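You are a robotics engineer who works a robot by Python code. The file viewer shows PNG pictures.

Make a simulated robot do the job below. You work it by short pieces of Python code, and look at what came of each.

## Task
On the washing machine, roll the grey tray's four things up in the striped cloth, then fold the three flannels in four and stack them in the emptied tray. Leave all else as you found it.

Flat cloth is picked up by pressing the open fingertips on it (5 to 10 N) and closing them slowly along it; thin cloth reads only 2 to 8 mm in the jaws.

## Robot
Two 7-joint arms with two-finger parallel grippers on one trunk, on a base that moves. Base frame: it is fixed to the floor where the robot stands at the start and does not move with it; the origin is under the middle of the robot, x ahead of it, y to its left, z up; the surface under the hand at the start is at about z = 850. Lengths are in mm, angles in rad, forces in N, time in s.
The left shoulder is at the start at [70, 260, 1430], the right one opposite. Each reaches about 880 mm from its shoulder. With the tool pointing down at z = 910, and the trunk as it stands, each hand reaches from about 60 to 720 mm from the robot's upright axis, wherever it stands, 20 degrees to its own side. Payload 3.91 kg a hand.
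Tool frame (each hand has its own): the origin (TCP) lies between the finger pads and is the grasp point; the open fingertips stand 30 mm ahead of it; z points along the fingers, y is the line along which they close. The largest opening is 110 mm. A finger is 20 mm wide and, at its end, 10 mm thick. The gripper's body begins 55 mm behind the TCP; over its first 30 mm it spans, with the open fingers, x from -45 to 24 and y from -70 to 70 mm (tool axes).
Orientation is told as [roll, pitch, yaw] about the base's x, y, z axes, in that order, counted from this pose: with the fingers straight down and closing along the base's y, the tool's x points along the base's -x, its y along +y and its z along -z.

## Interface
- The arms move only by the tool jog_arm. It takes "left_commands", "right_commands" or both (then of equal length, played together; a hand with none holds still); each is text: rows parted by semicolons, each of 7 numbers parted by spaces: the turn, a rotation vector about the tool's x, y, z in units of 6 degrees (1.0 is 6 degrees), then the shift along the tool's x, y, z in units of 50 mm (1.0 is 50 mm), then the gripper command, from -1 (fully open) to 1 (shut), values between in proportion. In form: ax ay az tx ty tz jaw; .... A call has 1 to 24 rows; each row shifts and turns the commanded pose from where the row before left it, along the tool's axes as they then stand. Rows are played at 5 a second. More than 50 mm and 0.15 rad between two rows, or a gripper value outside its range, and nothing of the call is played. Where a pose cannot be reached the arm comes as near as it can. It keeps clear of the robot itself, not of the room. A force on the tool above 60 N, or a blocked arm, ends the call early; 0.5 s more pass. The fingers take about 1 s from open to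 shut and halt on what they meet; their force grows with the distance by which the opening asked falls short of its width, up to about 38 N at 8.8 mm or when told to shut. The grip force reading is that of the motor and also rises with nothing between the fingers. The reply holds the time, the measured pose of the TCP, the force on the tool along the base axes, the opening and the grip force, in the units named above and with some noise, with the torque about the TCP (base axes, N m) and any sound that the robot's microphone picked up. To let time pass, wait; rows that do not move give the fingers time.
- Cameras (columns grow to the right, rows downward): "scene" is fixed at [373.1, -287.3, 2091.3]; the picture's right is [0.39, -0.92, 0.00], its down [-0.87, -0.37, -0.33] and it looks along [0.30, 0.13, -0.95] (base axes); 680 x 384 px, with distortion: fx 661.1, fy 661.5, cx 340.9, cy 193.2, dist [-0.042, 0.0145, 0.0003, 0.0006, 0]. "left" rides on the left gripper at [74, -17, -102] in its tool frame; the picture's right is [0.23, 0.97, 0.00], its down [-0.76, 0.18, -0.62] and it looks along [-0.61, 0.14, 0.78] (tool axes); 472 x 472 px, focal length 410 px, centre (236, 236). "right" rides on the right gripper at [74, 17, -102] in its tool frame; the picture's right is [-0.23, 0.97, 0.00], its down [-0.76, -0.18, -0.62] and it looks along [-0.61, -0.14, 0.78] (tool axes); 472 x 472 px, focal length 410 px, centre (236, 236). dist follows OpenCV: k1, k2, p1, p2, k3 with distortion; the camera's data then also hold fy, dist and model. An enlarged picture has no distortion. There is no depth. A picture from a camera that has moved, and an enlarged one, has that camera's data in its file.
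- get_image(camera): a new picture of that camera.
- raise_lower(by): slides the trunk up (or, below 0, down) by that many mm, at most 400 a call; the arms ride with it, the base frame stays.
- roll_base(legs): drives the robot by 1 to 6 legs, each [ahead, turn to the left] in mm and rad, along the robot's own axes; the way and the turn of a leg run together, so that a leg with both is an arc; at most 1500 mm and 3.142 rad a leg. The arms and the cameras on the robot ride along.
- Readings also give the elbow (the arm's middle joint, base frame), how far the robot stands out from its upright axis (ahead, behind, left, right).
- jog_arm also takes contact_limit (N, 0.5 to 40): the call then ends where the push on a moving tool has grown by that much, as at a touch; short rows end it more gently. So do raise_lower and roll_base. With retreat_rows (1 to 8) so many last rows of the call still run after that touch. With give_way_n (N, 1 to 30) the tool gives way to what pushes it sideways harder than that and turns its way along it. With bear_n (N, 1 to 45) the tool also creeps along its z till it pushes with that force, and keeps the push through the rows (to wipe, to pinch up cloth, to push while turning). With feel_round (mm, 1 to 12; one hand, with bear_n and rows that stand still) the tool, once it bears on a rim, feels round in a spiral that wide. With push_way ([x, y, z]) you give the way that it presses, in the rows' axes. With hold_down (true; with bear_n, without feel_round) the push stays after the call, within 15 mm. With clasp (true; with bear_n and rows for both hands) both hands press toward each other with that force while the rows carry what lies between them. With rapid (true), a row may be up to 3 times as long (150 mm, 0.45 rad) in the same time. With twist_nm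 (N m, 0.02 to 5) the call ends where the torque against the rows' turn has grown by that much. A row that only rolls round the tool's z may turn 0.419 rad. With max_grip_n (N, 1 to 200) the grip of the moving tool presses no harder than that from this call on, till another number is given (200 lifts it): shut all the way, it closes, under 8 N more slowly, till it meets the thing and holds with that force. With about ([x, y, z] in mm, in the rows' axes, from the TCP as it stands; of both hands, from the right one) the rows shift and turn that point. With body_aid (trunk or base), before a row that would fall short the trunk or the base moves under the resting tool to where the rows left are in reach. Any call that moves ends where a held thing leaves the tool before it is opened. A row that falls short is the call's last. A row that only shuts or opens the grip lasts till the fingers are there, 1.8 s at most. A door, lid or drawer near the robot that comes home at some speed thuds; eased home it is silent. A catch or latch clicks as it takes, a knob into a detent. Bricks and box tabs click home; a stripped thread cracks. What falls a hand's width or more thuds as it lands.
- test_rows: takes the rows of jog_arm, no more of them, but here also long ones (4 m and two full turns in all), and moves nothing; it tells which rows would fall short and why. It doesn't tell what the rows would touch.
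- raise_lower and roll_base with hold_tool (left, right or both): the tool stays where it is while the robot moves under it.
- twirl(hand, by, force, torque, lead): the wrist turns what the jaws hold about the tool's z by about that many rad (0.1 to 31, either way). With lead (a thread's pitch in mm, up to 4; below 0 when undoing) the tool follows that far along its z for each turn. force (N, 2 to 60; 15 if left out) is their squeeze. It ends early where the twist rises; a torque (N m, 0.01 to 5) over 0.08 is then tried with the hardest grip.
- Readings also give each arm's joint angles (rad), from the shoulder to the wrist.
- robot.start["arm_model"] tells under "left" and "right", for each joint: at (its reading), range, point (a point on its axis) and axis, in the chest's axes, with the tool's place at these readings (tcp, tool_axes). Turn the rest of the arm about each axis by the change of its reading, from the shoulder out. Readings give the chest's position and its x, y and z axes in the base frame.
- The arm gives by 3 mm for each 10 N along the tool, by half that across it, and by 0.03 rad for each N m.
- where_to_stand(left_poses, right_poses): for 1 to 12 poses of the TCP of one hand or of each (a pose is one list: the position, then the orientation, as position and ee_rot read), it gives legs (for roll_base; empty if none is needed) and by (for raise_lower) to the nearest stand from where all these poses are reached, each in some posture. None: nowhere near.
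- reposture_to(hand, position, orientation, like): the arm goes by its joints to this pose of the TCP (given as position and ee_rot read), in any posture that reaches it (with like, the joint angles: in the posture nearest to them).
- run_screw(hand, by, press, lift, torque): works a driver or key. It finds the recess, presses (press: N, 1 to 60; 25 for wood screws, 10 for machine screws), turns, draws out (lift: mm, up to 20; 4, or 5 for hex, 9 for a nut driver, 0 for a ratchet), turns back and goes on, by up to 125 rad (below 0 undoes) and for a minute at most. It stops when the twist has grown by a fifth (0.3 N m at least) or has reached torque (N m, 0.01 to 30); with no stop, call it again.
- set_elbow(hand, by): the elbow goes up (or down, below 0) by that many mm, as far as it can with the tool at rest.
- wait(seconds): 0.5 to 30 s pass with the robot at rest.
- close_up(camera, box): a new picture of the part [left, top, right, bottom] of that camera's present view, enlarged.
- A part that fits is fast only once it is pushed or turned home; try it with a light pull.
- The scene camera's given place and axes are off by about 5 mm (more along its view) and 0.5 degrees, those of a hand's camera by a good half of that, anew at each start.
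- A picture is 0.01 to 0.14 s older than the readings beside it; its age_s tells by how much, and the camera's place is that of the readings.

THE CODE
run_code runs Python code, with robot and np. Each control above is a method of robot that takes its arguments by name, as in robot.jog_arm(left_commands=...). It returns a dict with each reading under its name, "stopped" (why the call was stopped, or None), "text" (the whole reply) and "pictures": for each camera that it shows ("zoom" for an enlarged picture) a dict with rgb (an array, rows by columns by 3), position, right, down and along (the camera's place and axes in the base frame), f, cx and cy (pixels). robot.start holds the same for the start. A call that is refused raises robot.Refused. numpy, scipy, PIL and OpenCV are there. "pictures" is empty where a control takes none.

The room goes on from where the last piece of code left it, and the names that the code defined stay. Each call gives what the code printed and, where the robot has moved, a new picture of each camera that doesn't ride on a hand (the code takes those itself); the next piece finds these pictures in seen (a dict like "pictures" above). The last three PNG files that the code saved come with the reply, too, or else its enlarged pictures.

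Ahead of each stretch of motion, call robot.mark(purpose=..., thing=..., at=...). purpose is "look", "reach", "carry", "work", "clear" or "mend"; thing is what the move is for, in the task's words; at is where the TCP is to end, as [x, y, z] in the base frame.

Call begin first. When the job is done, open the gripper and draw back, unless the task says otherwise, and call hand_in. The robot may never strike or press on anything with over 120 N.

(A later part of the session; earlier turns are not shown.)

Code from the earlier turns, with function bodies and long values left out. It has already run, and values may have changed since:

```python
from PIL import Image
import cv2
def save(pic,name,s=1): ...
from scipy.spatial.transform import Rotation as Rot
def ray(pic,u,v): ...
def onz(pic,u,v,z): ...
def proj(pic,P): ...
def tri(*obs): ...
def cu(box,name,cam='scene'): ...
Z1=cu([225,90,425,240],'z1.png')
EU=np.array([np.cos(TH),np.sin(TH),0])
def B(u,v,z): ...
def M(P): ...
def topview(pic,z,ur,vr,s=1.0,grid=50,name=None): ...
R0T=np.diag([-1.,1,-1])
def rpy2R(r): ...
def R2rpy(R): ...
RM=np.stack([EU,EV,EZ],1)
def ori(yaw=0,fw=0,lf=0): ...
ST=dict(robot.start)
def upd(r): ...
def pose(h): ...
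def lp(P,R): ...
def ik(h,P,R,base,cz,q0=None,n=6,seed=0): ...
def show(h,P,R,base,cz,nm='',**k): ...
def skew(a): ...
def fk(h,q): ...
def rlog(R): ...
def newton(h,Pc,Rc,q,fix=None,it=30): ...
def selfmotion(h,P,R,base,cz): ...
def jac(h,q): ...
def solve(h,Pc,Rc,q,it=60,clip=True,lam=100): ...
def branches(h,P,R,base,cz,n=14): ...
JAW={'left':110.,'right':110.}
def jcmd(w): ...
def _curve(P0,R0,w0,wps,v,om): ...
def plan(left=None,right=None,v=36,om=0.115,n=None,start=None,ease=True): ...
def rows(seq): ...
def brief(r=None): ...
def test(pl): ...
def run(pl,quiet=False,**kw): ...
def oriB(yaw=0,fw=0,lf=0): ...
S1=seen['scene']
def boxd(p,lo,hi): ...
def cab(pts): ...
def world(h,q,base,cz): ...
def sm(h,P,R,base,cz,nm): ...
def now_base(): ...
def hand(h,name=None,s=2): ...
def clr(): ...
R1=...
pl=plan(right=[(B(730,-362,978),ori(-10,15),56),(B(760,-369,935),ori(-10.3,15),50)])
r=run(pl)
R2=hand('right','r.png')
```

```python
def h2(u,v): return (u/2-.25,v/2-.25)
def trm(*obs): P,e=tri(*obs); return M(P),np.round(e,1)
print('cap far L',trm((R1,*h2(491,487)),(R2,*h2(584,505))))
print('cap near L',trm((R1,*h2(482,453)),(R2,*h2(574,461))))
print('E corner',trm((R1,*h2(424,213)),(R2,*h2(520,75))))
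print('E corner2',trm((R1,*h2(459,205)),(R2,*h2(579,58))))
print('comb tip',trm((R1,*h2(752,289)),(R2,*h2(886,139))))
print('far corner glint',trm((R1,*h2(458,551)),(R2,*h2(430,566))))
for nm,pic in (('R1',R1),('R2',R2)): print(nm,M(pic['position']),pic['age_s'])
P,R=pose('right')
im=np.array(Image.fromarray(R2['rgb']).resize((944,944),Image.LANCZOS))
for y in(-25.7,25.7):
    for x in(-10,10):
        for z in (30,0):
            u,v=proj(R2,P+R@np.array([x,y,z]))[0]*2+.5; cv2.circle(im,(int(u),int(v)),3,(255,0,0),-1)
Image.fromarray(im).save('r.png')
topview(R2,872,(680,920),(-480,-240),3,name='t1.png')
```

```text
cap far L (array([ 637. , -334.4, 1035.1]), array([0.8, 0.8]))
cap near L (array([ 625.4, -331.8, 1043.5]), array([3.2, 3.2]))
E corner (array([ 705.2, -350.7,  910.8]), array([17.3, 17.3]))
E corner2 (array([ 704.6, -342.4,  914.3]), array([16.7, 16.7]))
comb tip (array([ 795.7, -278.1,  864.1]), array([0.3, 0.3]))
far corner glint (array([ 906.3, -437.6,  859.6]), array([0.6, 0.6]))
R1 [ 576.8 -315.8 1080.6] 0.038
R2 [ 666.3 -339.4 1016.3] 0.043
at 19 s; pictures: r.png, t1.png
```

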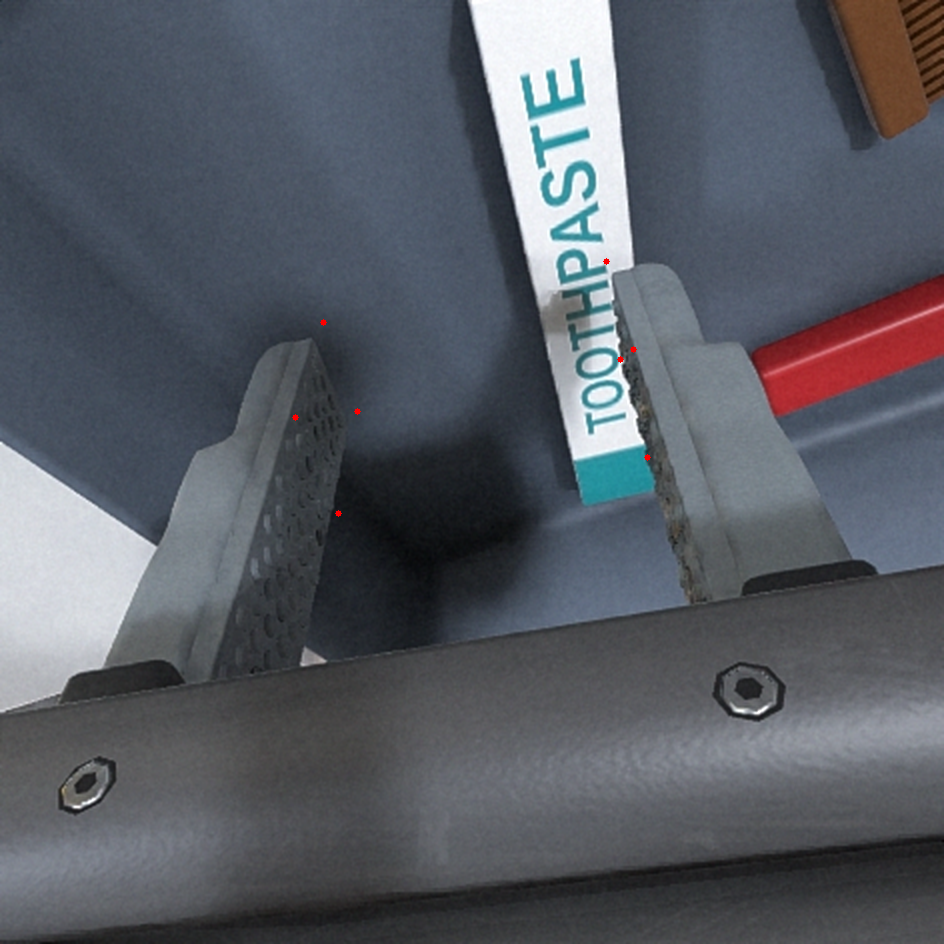

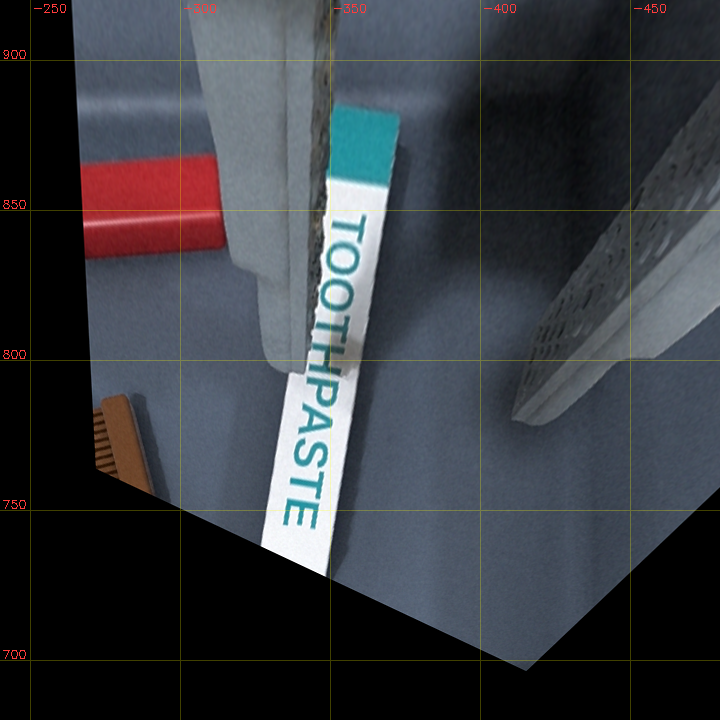

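```python
R3=hand('right'); a=topview(R3,874,(680,920),(-480,-240),3,name='t1.png')
print(np.abs(R3['rgb'].astype(float)-R2['rgb']).mean())
S2=robot.get_image(camera='scene')['pictures']['scene']
d=np.abs(cv2.GaussianBlur(S2['rgb'].astype(np.float32),(5,5),0)-cv2.GaussianBlur(S1['rgb'].astype(np.float32),(5,5),0)).sum(2)
Image.fromarray(np.clip(d*2,0,255).astype(np.uint8)).resize((1360,768)).save('d.png')
```

```text
11.853134276548884
at 19 s; pictures: t1.png, d.png
```

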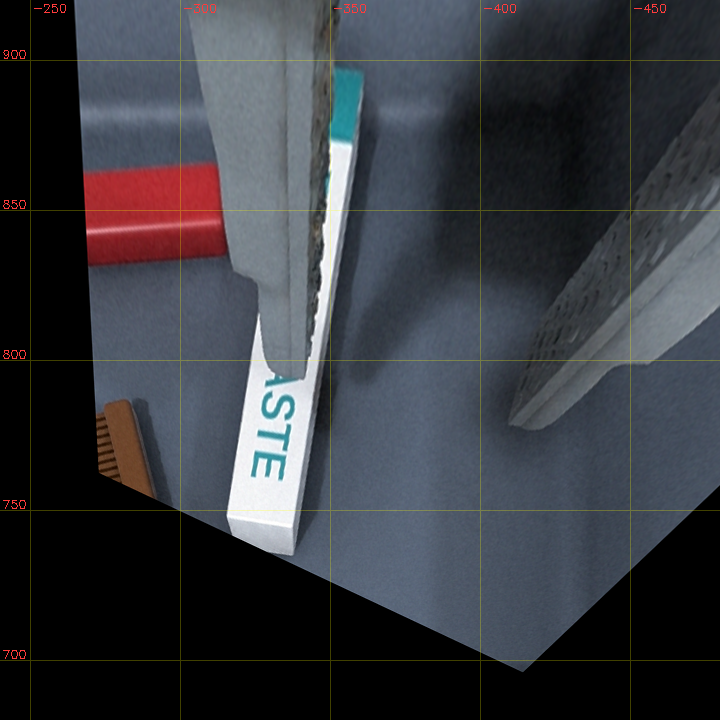

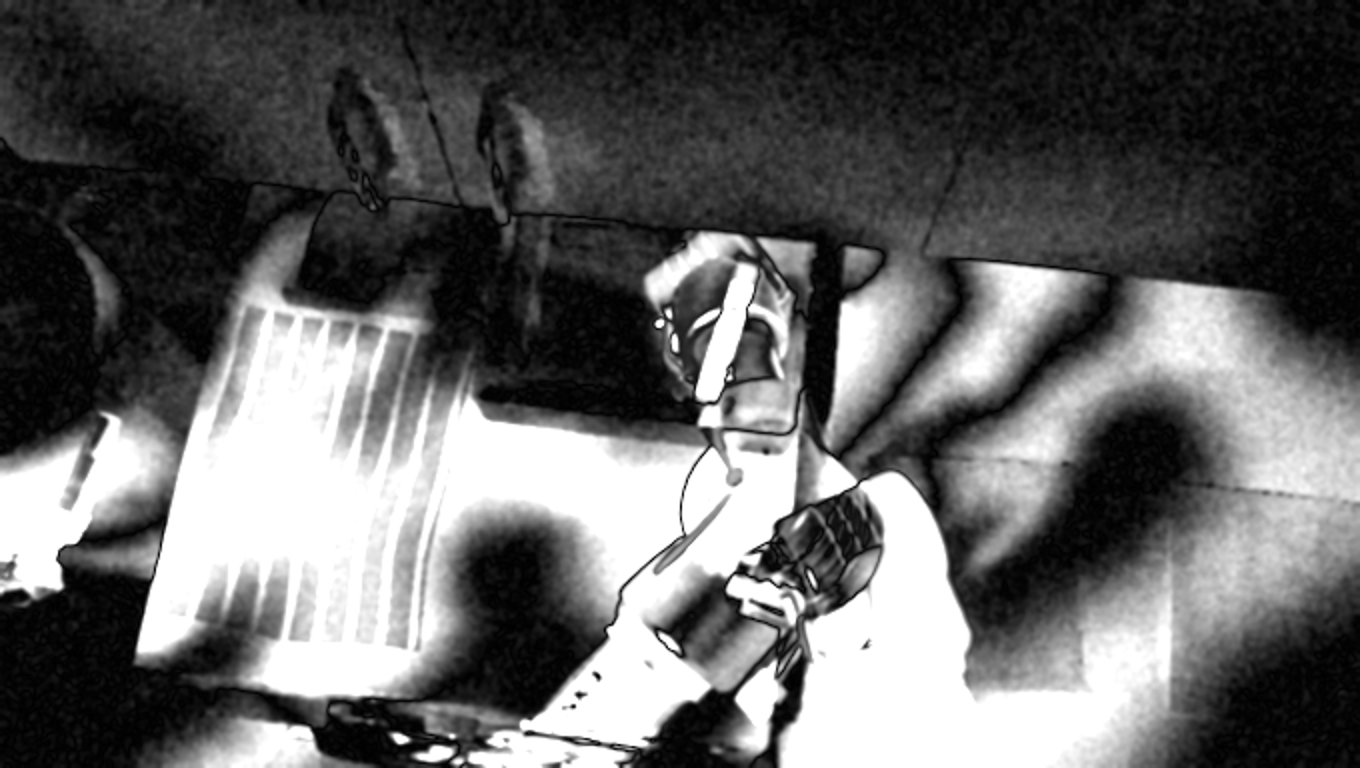

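```python
R4=hand('right','r.png'); a=topview(R4,874,(680,920),(-480,-240),3,name='t1.png')
print(np.abs(R3['rgb'].astype(float)-R4['rgb']).mean())
```

```text
3.8101255027291008
at 19 s; pictures: r.png, t1.png
```

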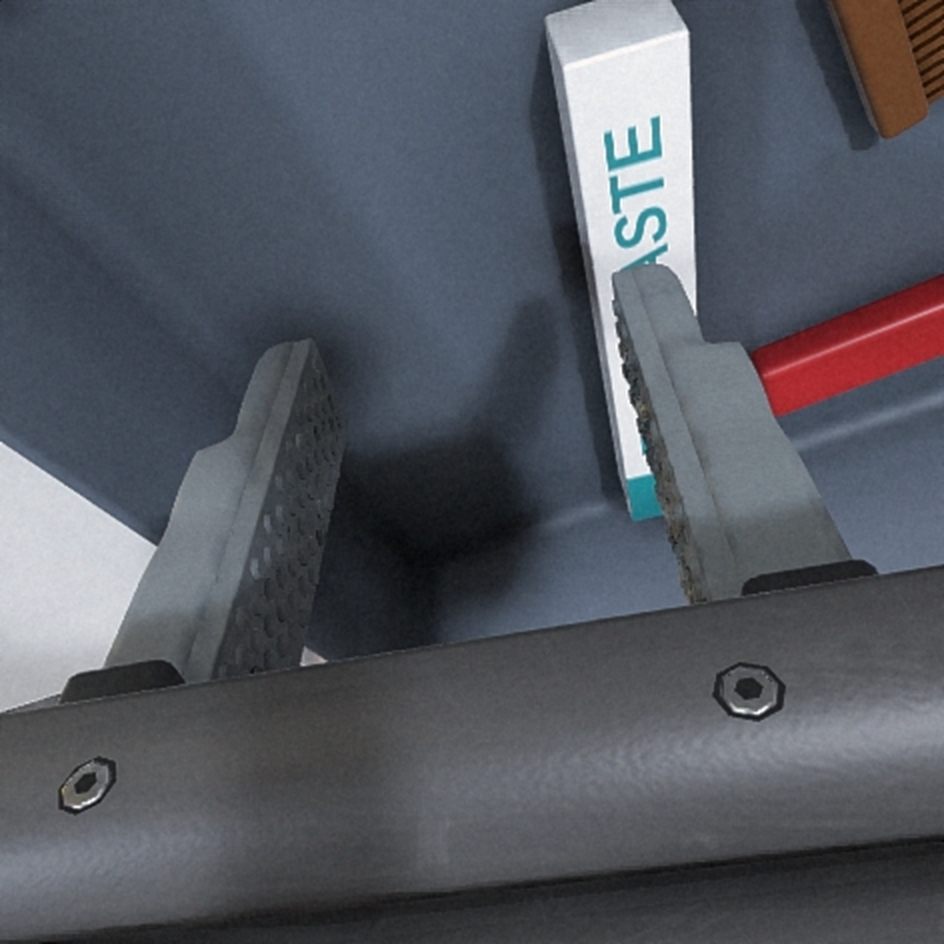

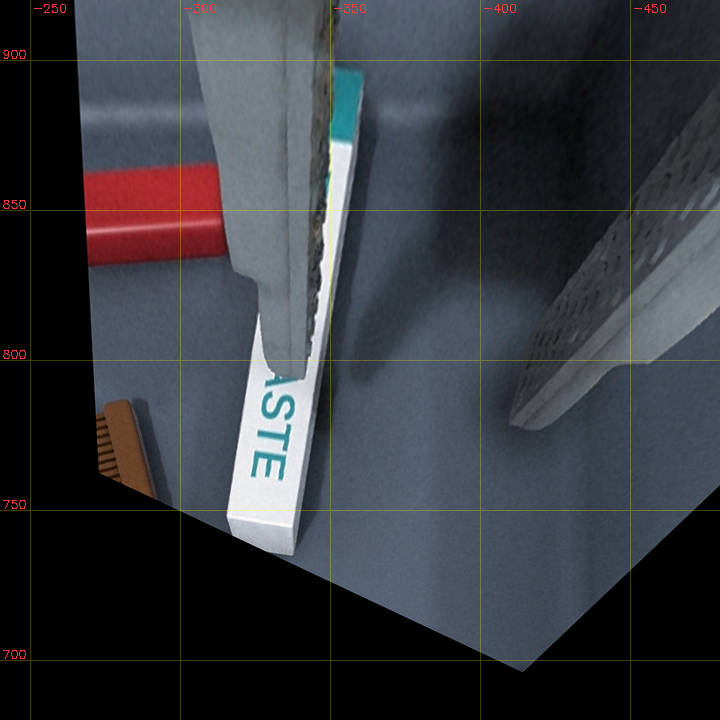

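```python
def oriT(yaw,t=0): return RM@Rot.from_euler('z',yaw,degrees=True).as_matrix()@Rot.from_euler('y',-t,degrees=True).as_matrix()@R0T
def jaw(h,w,n=1,**kw):
    hs=[h] if isinstance(h,str) else h
    r=upd(robot.jog_arm(**{x+'_commands':'; '.join(['0 0 0 0 0 0 %.4f'%jcmd(w)]*n) for x in hs},**kw))
    for x in hs: JAW[x]=w
    return r
G=B(812,-337,888)
robot.mark(purpose='reach',thing='toothpaste',at=G.tolist())
pl=plan(right=[(B(800,-339,918),oriT(-8.7,15),46),(G,None,44)],v=22)
r=test(pl)
if 'short' not in r['text']:
    r=run(pl); R5=hand('right','r.png')
    if not r['stopped'] and abs(ST['right_ft_force'][2])<4:
        r=jaw('right',0,max_grip_n=20); brief(r); print(clr())
        R6=hand('right','r1.png')
```

```text
TEST (6 rows): every row is in reach
  >> right joints allow a turn about the tool's z of: [0.349, -6.109]
t=21.4 stopped=None
 l uvz [264.3 454.8 959.8] z^ [0.85, 0.48, 0.22] yaw 29 w 110.0 gf 0.1 F [ 0.5 -1.7 -2.2] elbow [-148.3  468.   893. ] q [0.06, 0.69, -1.07, 2.29, 1.18, -0.15, 0.04]
 r uvz [ 812.6 -337.3  887.7] z^ [0.25, -0.04, -0.97] yaw -9 w 43.3 gf 0.0 F [-0.1  0.   0.2] elbow [ 531.4 -342.9 1264. ] q [-1.16, 2.2, 0.28, 1.14, -0.58, 0.35, 2.61]
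 base [-1.4, 1.2, 0.798] chest z 1200
t=23.4 stopped=None
 l uvz [264.2 454.9 959.8] z^ [0.85, 0.48, 0.22] yaw 30 w 110.0 gf 0.1 F [ 0.5 -1.8 -2.1] elbow [-148.3  468.   893. ] q [0.06, 0.69, -1.07, 2.29, 1.18, -0.15, 0.04]
 r uvz [ 812.3 -336.6  887.8] z^ [0.25, -0.04, -0.97] yaw -9 w 21.1 gf 17.6 F [-0.1 -0.3  0.1] elbow [ 532.7 -342.2 1264. ] q [-1.16, 2.2, 0.29, 1.14, -0.58, 0.35, 2.61]
 base [-1.4, 1.2, 0.798] chest z 1200
{'left': 723, 'right': 110}
at 23 s; pictures: scene, r.png, r1.png
```

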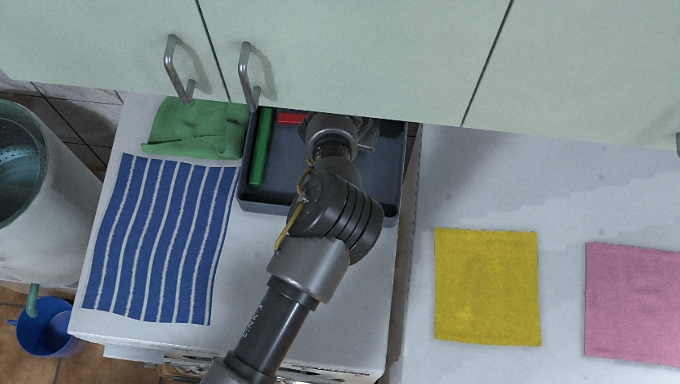

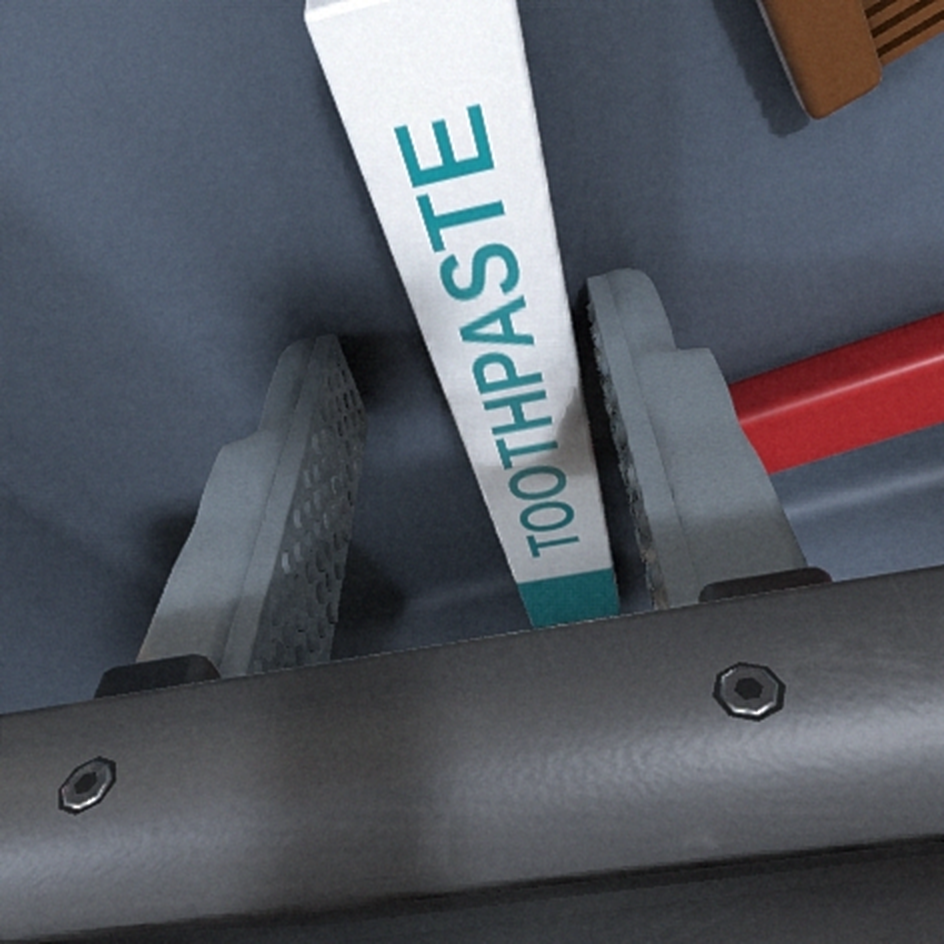

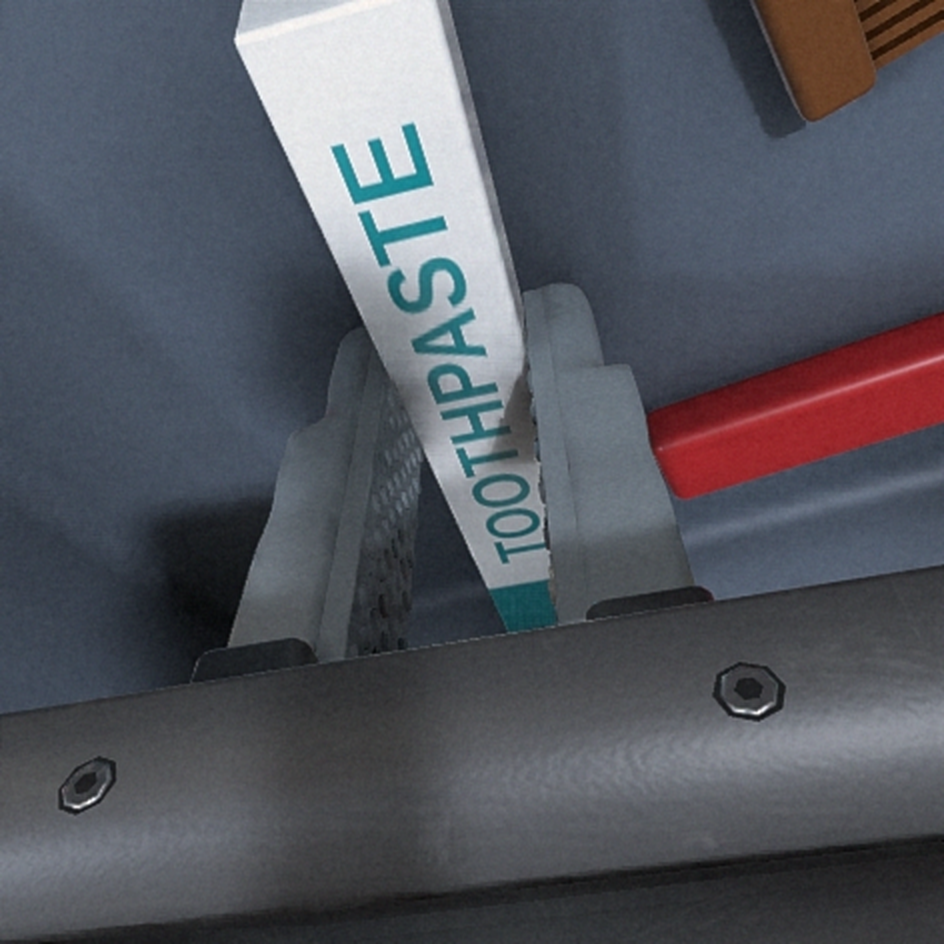

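```python
for z in (872,876,880):
    print(z,'R4',M(onz(R4,*h2(565,66),z)),M(onz(R4,*h2(690,30),z)),M(onz(R4,*h2(605,134),z)),'R5',M(onz(R5,*h2(307,12),z)),M(onz(R5,*h2(395,127),z)),'R6',M(onz(R6,*h2(237,40),z)),M(onz(R6,*h2(333,147),z)))
P,R=pose('right')
for z in (872,876,880):
    print(z,[ (R.T@(onz(R6,*h2(*x),z)-P)) for x in ((237,40),(436,0),(489,590),(526,330))])
print('comb tip',trm((R1,*h2(752,289)),(R4,*h2(886,139)),(R6,*h2(814,122))))
print('E corner if unmoved',trm((R4,*h2(605,134)),(R5,*h2(395,127))))
a=topview(R5,874,(700,920),(-420,-200),3); b=topview(R6,874,(700,920),(-420,-200),3)
Image.fromarray(np.hstack([a,b])).save('t1.png')
```

```text
872 R4 [ 745.6 -336.9  872. ] [ 749.3 -314.7  872. ] [ 761.7 -333.7  872. ] R5 [ 753.4 -333.3  872. ] [ 769.5 -330.3  872. ] R6 [ 752.7 -341.2  872. ] [ 768.6 -337.8  872. ]
876 R4 [ 743.4 -336.9  876. ] [ 747.  -315.4  876. ] [ 759.  -333.9  876. ] R5 [ 752.  -332.2  876. ] [ 767.4 -329.3  876. ] R6 [ 751.3 -339.8  876. ] [ 766.5 -336.5  876. ]
880 R4 [ 741.2 -337.   880. ] [ 744.7 -316.1  880. ] [ 756.4 -334.   880. ] R5 [ 750.5 -331.   880. ] [ 765.3 -328.3  880. ] R6 [ 749.9 -338.3  880. ] [ 764.4 -335.1  880. ]
872 [array([ 60.4, -13.6,   0.4]), array([59. ,  9.3,  0.8]), array([-70. , -12.6,  34.8]), array([ 9.1, 10.6, 14. ])]
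876 [array([ 60.9, -12.4,  -3.9]), array([59.6,  9.6, -3.5]), array([-64.1, -11.4,  29.1]), array([11.8, 10.9,  9.1])]
880 [array([ 61.5, -11.1,  -8.2]), array([60.2,  9.9, -7.8]), array([-58.1, -10.2,  23.4]), array([14.4, 11.1,  4.3])]
comb tip (array([ 795.9, -278. ,  863.9]), array([0.3, 0.4, 0.2]))
E corner if unmoved (array([ 777. , -333.8,  852.9]), array([2.4, 2.4]))
at 23 s; pictures: t1.png
```

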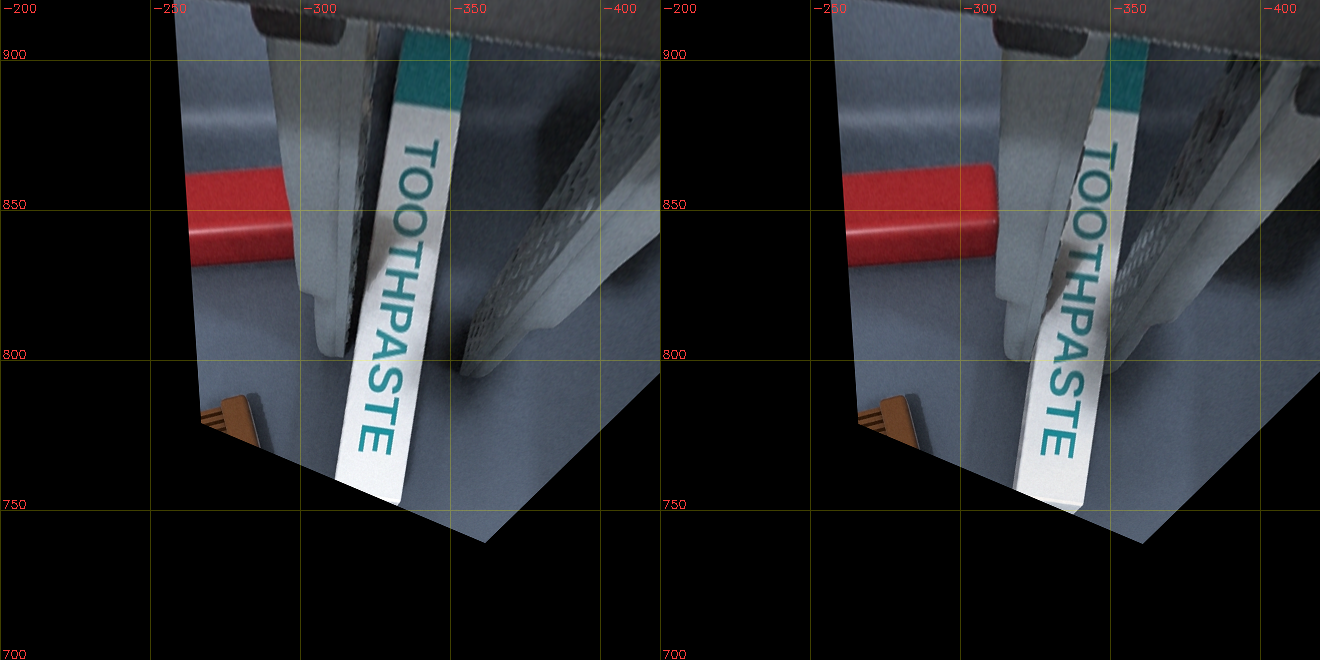

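```python
G=B(610,-10,889)
robot.mark(purpose='carry',thing='toothpaste onto the striped cloth',at=G.tolist())
pl=plan(right=[(B(798,-330,930),oriT(-6,15)),(B(740,-275,968),oriT(20,15)),(B(625,-95,968),oriT(78,15)),(B(610,-15,925),oriT(90,15))])
r=test(pl)
if 'short' not in r['text']:
    r=run(pl); print(clr()); R7=hand('right','r.png'); topview(R7,852,(450,800),(-150,200),2.5,name='t1.png')
```

```text
TEST (19 rows): every row is in reach
  >> right joints allow a turn about the tool's z of: [1.396, -4.712]
t=27.8 stopped=None
 l uvz [264.2 454.9 959.9] z^ [0.85, 0.48, 0.22] yaw 30 w 110.0 gf 0.0 F [ 0.4 -1.7 -2.2] elbow [-148.3  468.   892. ] q [0.06, 0.69, -1.07, 2.29, 1.18, -0.16, 0.04]
 r uvz [610.1 -14.3 923.5] z^ [0.0, 0.26, -0.97] yaw 90 w 21.1 gf 18.5 F [ 0.1 -0.1 -0.5] elbow [ 538.5 -247.  1338. ] q [-1.02, 2.48, 0.49, 1.91, -0.51, 0.18, 1.66]
 base [-1.4, 1.2, 0.798] chest z 1200
{'left': 724, 'right': 75}
at 28 s; pictures: scene, r.png, t1.png
```

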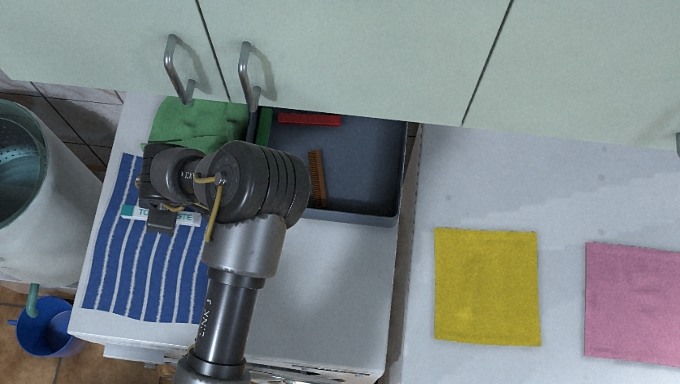

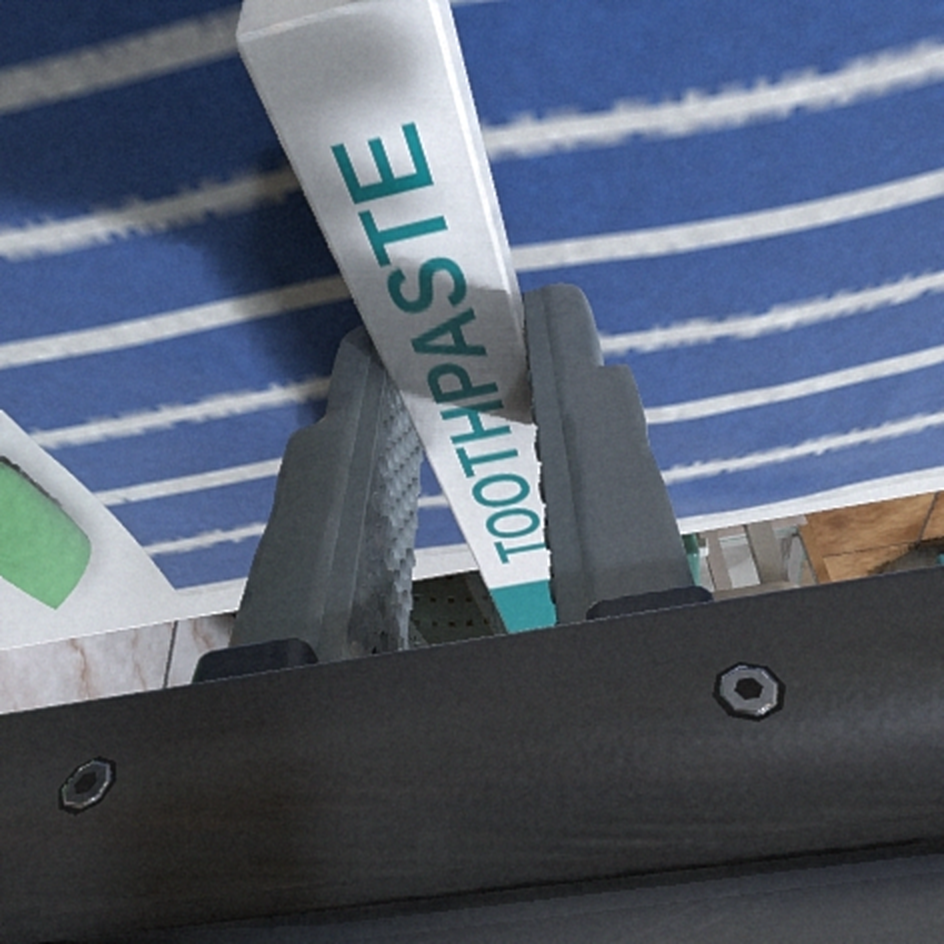

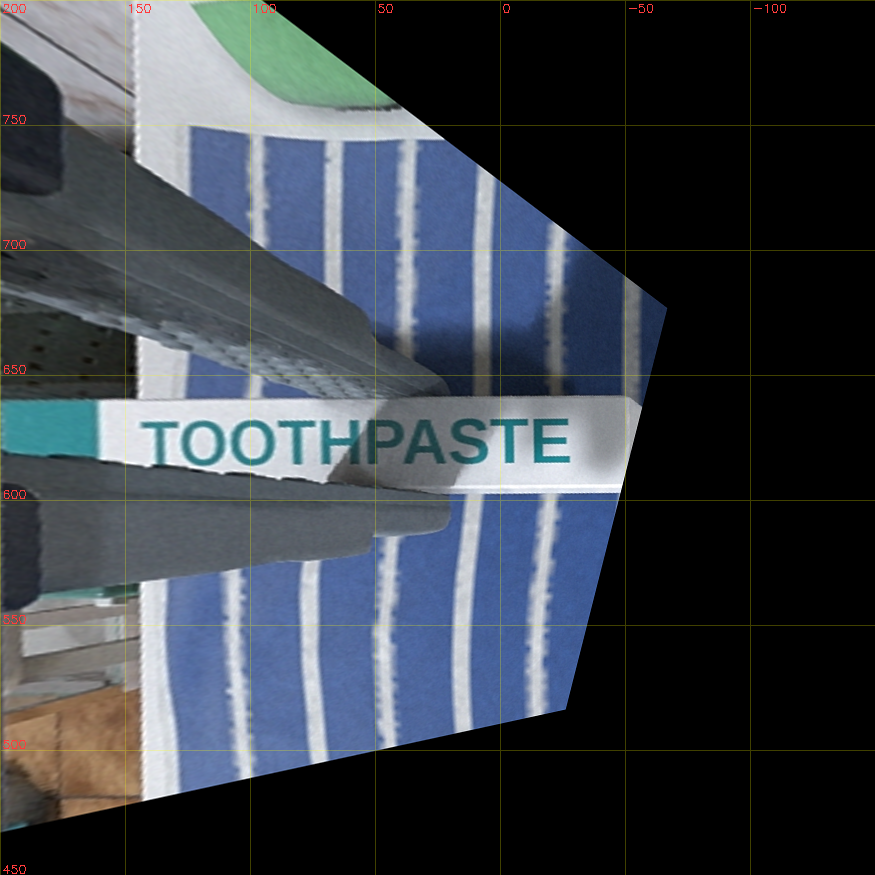

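```python
r=run(plan(right=[(B(613,-9,894),oriT(90,15))],v=20),quiet=True)
r=run(plan(right=[(B(613,-9,882),None)],v=6,ease=False),contact_limit=2.5)
print(r['text'][:400])
```

```text
>> right joints allow a turn about the tool's z of: [1.396, -4.538]
  >> right joints allow a turn about the tool's z of: [1.396, -4.538]
t=30.4 stopped=stopped in row 2 (right hand): the force on the tool changed by as much as was asked; the commanded pose now lies on the row's line, as far along as the tool got
 l uvz [264.1 455.  959.7] z^ [0.85, 0.48, 0.22] yaw 30 w 110.0 gf 0.1 F [ 0.5 -1.9 -2.3] elbow [-148.3  468.   892. ] q [0.06, 0.69, -1.07, 2.29, 1.18, -0.15, 0.04]
 r uvz [613.   -8.8 883.3] z^ [0.0, 0.26, -0.97] yaw 90 w 21.1 gf 17.9 F [ 0.4 -0.   1.4] elbow [ 551.2 -232.  1309. ] q [-1.13, 2.5, 0.49, 1.86, -0.46, 0.13, 1.64]
 base [-1.4, 1.2, 0.798] chest z 1200
clock: 30.4
left_position: [126.7, 510.6, 959.7]
left_ee_rot: [3.133, -1.344, -2.335]
left_ft_force: [1.0, -1.7, -2.3]
left_wrist_torque: [0.21, -0.22, 0.25]
left_grip_width: 110.0
left_grasp_force: 0.1
left_joint angles: [0.058, 0.689, -1.068, 2.288, 1.182, -0.154, 0.035]
left_elbow: [-273.0, 408.0, 892.0]
right_position: [591.1, 162.6, 883.3]
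right_ee_rot: [-0.002, -0.258, 1.852]
right_ft_force:
at 30 s; pictures: scene
```

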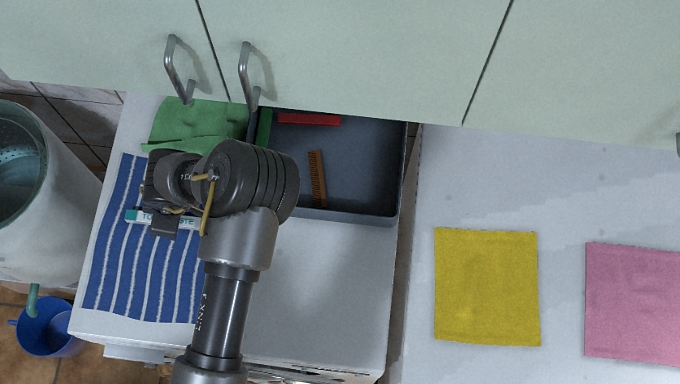

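```python
def brief(r=None,hs=None):
    r=r or ST; s='t=%.1f stopped=%s'%(ST['clock'],(r.get('stopped') or 'None')[:110])
    for h in (hs or ACT):
        P,R=pose(h); Rm=RM.T@R
        s+='\n %s uvz %s z^ %s yaw %.0f w %.1f gf %.1f F %s elbow %s q %s'%(h[0],M(P),np.round(Rm[:,2],2).tolist(),np.degrees(np.arctan2(-Rm[0,1],Rm[1,1])),ST[h+'_grip_width'],ST[h+'_grasp_force'],M(ST[h+'_ft_force']),M(ST[h+'_elbow']),np.round(ST[h+'_joint angles'],2).tolist())
    print(s+'\n base %s chest z %.0f cab %s'%(ST['robot x, y, heading'],ST['chest position'][2],clr()))
ACT=['right']
def run(pl,quiet=False,**kw):
    RW={h:rows(s) for h,s in pl.items()}; N=len(list(RW.values())[0]); k=int(np.ceil(N/24)); m=int(np.ceil(N/k))
    for i in range(0,N,m):
        r=upd(robot.jog_arm(**{h+'_commands':'; '.join(x[i:i+m]) for h,x in RW.items()},**kw))
        for h in pl: JAW[h]=pl[h][min(i+m,N)][2]
        if r['stopped']: break
    extra=[l for l in r['text'].split('\n') if not any(l.startswith(k_) for k_ in robot.start.keys()) and 'joints allow' not in l]
    if extra: print('  >>',' | '.join(extra))
    if not quiet or r['stopped']: brief(r)
    return r
robot.mark(purpose='clear',thing='toothpaste',at=B(613,-20,925).tolist())
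jaw('right',36)
r=upd(robot.set_elbow(hand='right',by=-100)); brief(r)
robot.mark(purpose='reach',thing='green case in the grey tray',at=B(775,-160,888).tolist())
pl=plan(right=[(B(613,-20,925),None,36),(B(640,-100,968),oriT(55,15),40),(B(700,-178,968),oriT(0,15),40)])
r=test(pl)
if 'short' not in r['text']:
    r=run(pl); R8=hand('right','r.png'); topview(R8,872,(640,940),(-330,-60),3,name='t1.png')
```

```text
t=32.4 stopped=None
 r uvz [612.3 -10.  883.7] z^ [0.0, 0.26, -0.97] yaw 90 w 36.3 gf 0.0 F [0.1 0.2 0.3] elbow [ 552.2 -242.7 1301. ] q [-1.15, 2.47, 0.56, 1.86, -0.52, 0.12, 1.61]
 base [-1.4, 1.2, 0.798] chest z 1200 cab {'left': 723, 'right': 79}
TEST (17 rows): every row is in reach
t=36.2 stopped=None
 r uvz [ 701.2 -177.5  967.6] z^ [0.25, 0.0, -0.97] yaw 0 w 39.4 gf 0.1 F [-0.1  0.   0. ] elbow [ 508.6 -342.5 1339.1] q [-0.85, 2.24, 0.46, 1.81, -0.91, 0.05, 2.85]
 base [-1.4, 1.2, 0.798] chest z 1200 cab {'left': 724, 'right': 81}
at 36 s; pictures: scene, r.png, t1.png
```

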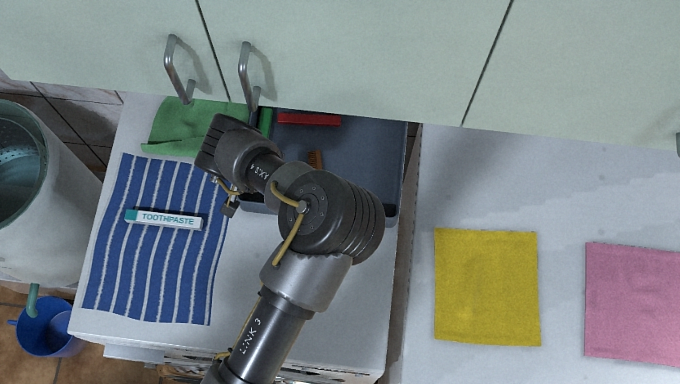

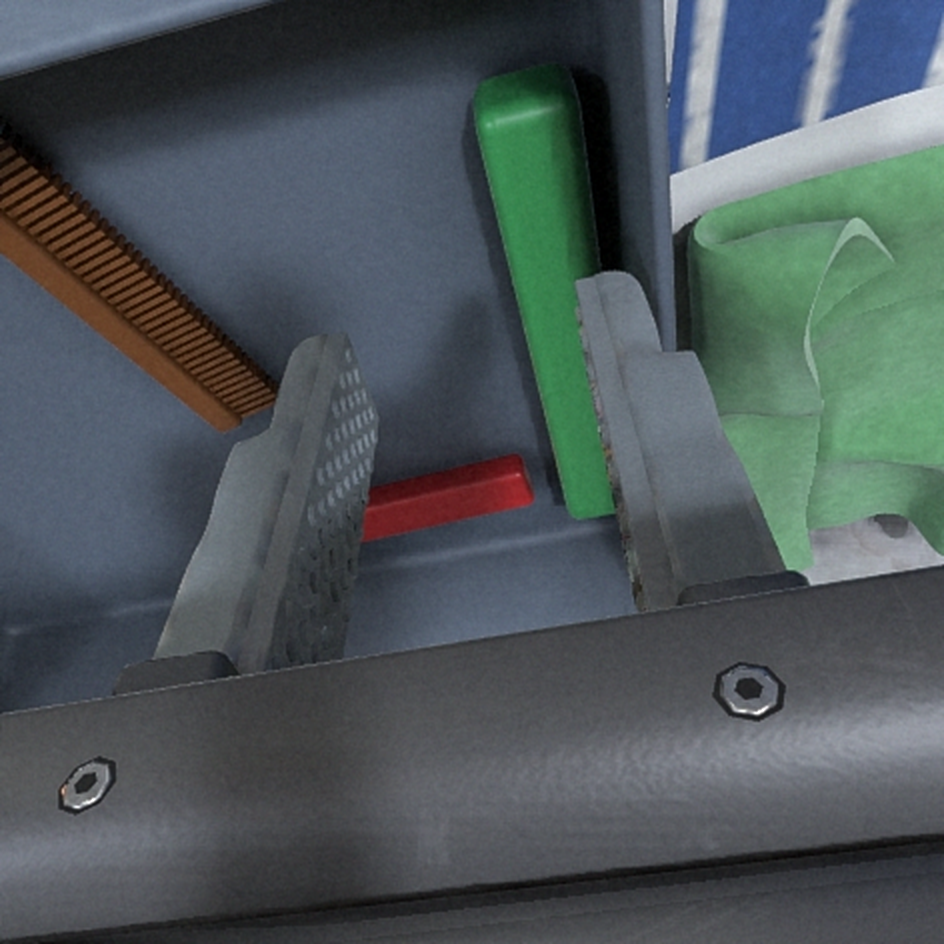

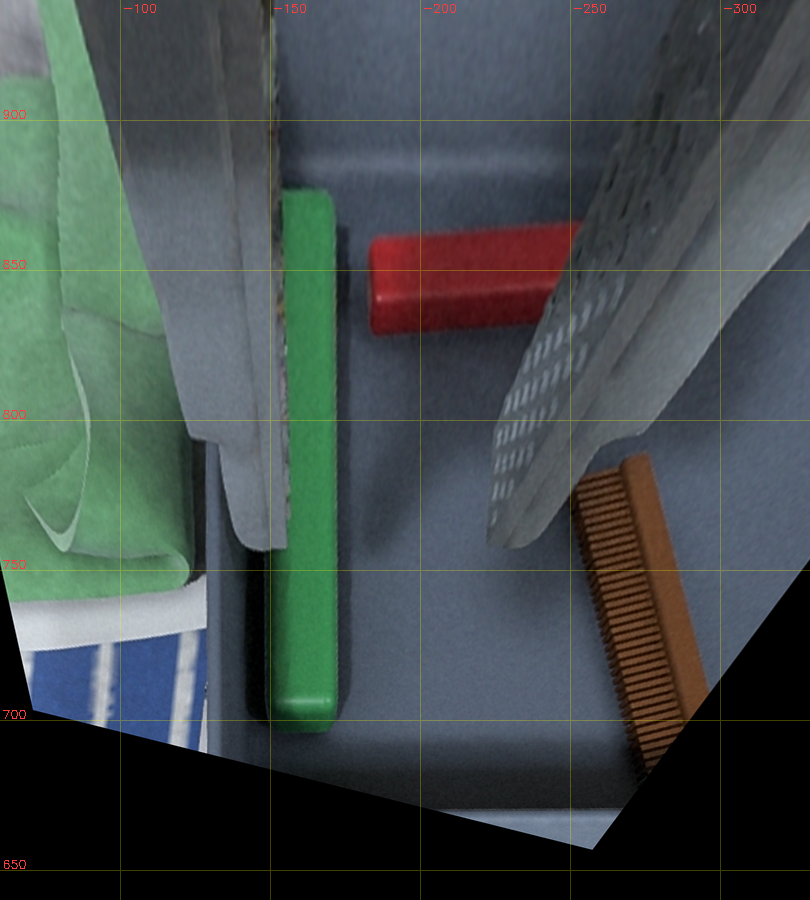

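```python
P,R=pose('right')
def on_tool_x(pic,u,v,x,P,R):
    o,d=ray(pic,u,v); o=R.T@(o-P); d=R.T@d; return o+d*(x-o[0])/d[0]
for pt in ((576,281),(612,271),(635,280),(650,310),(662,351),(695,352),(740,470),(790,572),(640,610),(808,580)):
    print(pt,on_tool_x(R8,*h2(*pt),10,P,R)-np.array([0,39.4/2,0]))
print('cam',M(R8['position']))
# near rim height from two views (edge along v)
def edge_uz(obs):
    A=[];b=[]
    for pic,u,v in obs:
        o,d=ray(pic,u,v);o=M(o);d=M(d); n_=np.array([d[2],-d[0]]); n_/=np.linalg.norm(n_); A.append(n_); b.append(n_@o[[0,2]])
    return np.linalg.lstsq(np.array(A),np.array(b),rcond=None)[0]
print('near rim inner',edge_uz([(R1,*h2(300,123)),(R8,*h2(150,36))]))
for z in(915,920,925): print(z,M(onz(R8,*h2(657,100),z)),M(onz(R8,*h2(667,100),z)),M(onz(R8,*h2(662,300),z)),M(onz(R1,*h2(100,330),z)))
print('red',trm((R8,*h2(534,503)),(Z1,221,60)))
for z in (866,870,874): print(z,[M(onz(R8,*h2(*x),z)) for x in((530,503),(380,537))],M(onz(R6,*h2(682,498),z)),M(onz(R4,*h2(800,412),z)))
print('red far top edge',edge_uz([(R6,*h2(800,466)),(R1,*h2(830,404)),(R4,*h2(860,392))]))
```

```text
(576, 281) [10.   0.2 25.1]
(612, 271) [10.   6.4 26. ]
(635, 280) [10.   9.4 21.1]
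(650, 310) [10.  10.1 10.4]
(662, 351) [10.   9.7 -1.8]
(695, 352) [10.  13.9 -3.8]
(740, 470) [ 10.   13.4 -30. ]
(790, 572) [ 10.   14.1 -46.3]
(640, 610) [ 10.   -0.9 -48.1]
(808, 580) [ 10.   15.4 -47.6]
cam [ 604.1 -161.5 1048.6]
near rim inner [660.4 898.4]
915 [ 684.7 -138.4  915. ] [ 685.1 -136.7  915. ] [ 730.6 -139.1  915. ] [ 678.4 -444.6  915. ]
920 [ 681.6 -139.2  920. ] [ 682.1 -137.6  920. ] [ 725.8 -139.9  920. ] [ 675.4 -440.7  920. ]
925 [ 678.6 -140.1  925. ] [ 679.  -138.5  925. ] [ 721.1 -140.8  925. ] [ 672.3 -436.8  925. ]
red (array([ 847.1, -183.4,  880.5]), array([1.4, 1.4]))
866 [array([ 868.7, -185.5,  866. ]), array([ 873.9, -248.5,  866. ])] [ 877.3 -310.7  866. ] [ 878.5 -303.5  866. ]
870 [array([ 862.9, -185. ,  870. ]), array([ 868. , -246.6,  870. ])] [ 871.1 -310.5  870. ] [ 872.8 -304.4  870. ]
874 [array([ 857.1, -184.5,  874. ]), array([ 862.1, -244.7,  874. ])] [ 864.9 -310.3  874. ] [ 867.2 -305.4  874. ]
red far top edge [856.1 879.8]
at 36 s; pictures: none, as the robot has not moved
```

```python
def lean(R,deg): return Rot.from_rotvec(np.radians(deg)*EU).as_matrix()@R
def bypt(Pw,R,pt): return np.array(Pw)-R@np.array(pt,float)
w=35; Ra=lean(oriT(0,15),12); Rb=oriT(0,15); lt=(0,w/2,30)
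print(M(Ra[:,2]))
p1=bypt(B(770,-153,912),Ra,lt); p2=bypt(B(788,-147.5,880),Ra,lt); p3=bypt(B(790,-147.3,868),Ra,lt); p4=bypt(B(790,-155,860),Rb,lt)
print(M(p1),M(p2),M(p3),M(p4))
r=test(plan(right=[(p1,Ra,w),(p2,Ra,w),(p3,Ra,w),(p4,Rb,w)],v=25))
if 'short' not in r['text']:
    r=run(plan(right=[(p1,Ra,w),(p2,Ra,w)],v=25)); R9=hand('right','r.png')
    a=topview(R9,873,(700,920),(-260,-100),4,grid=10,name='t1.png')
```

```text
[ 0.3  0.2 -0.9]
[ 762.2 -176.1  936.7] [ 780.2 -170.6  904.7] [ 782.2 -170.4  892.7] [ 782.2 -172.5  889. ]
TEST (9 rows): every row is in reach
t=37.8 stopped=None
 r uvz [ 780.  -170.9  905. ] z^ [0.26, 0.2, -0.94] yaw 0 w 36.3 gf 0.1 F [ 0.1 -0.5 -0.2] elbow [ 533.5 -332.  1277. ] q [-1.14, 2.22, 0.53, 1.44, -0.6, 0.21, 2.69]
 base [-1.4, 1.2, 0.798] chest z 1200 cab {'left': 724, 'right': 102}
at 38 s; pictures: scene, r.png, t1.png
```

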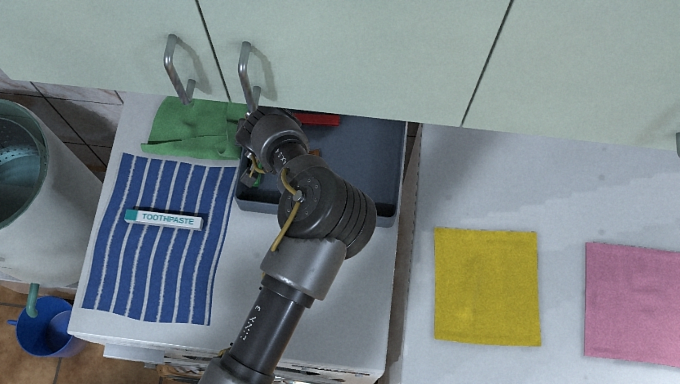

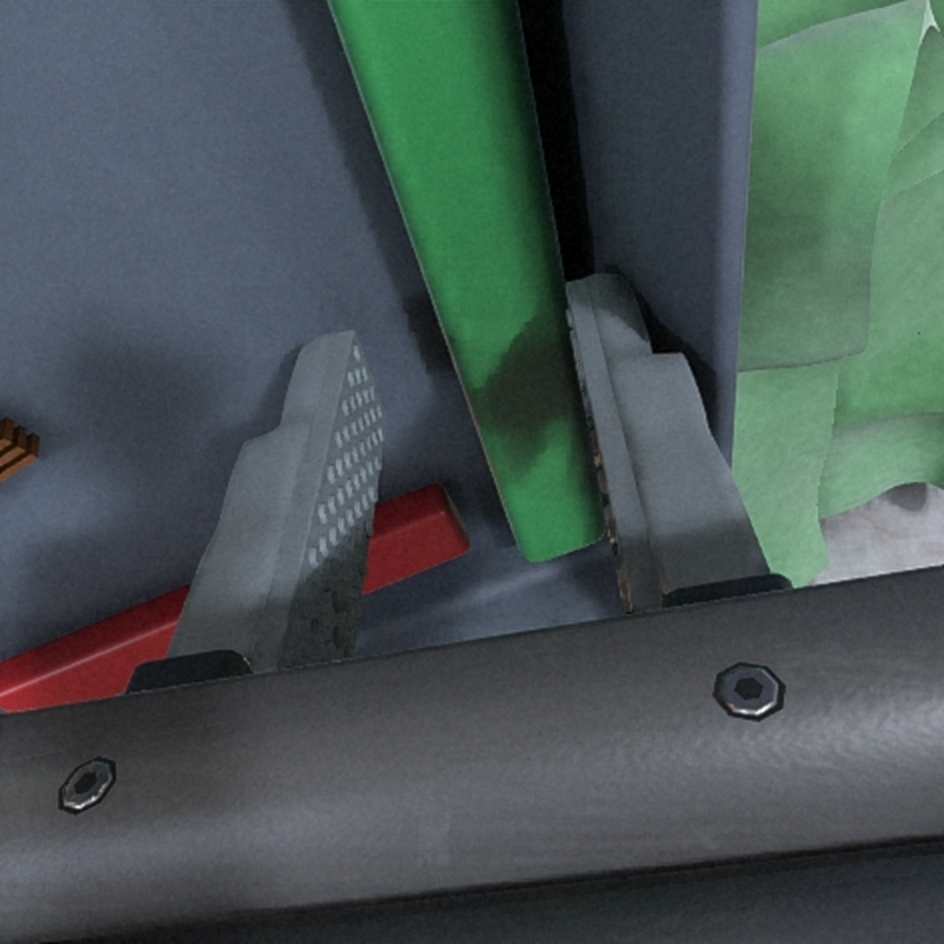

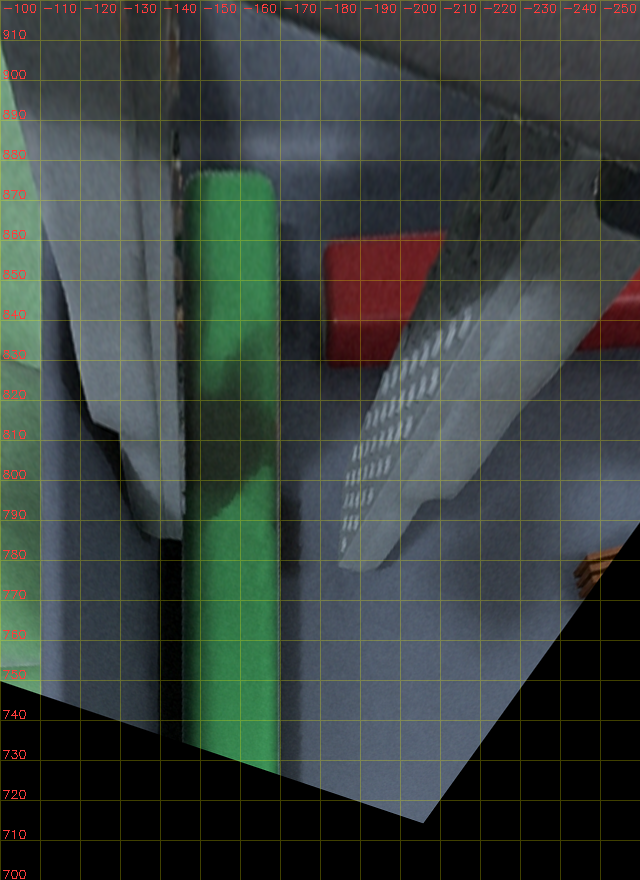

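```python
p3=bypt(B(790,-147.8,868),Ra,lt); p4=bypt(B(790,-155,860),Rb,lt)
r=run(plan(right=[(p3,Ra,w),(p4,Rb,w)],v=10,om=0.08),contact_limit=5)
R10=hand('right','r.png')
if not r['stopped']:
    r=jaw('right',0,max_grip_n=20); brief(r); R11=hand('right','r1.png')
```

```text
t=38.8 stopped=stopped in row 2 (right hand): the force on the tool changed by as much as was asked; the commanded pose now l
 r uvz [ 780.3 -170.1  901.8] z^ [0.26, 0.2, -0.94] yaw 0 w 36.3 gf 0.2 F [0.2 0.  0.7] elbow [ 534.8 -331.4 1274. ] q [-1.15, 2.22, 0.53, 1.43, -0.59, 0.21, 2.69]
 base [-1.4, 1.2, 0.798] chest z 1200 cab {'left': 724, 'right': 105}
at 39 s; pictures: scene, r.png
```

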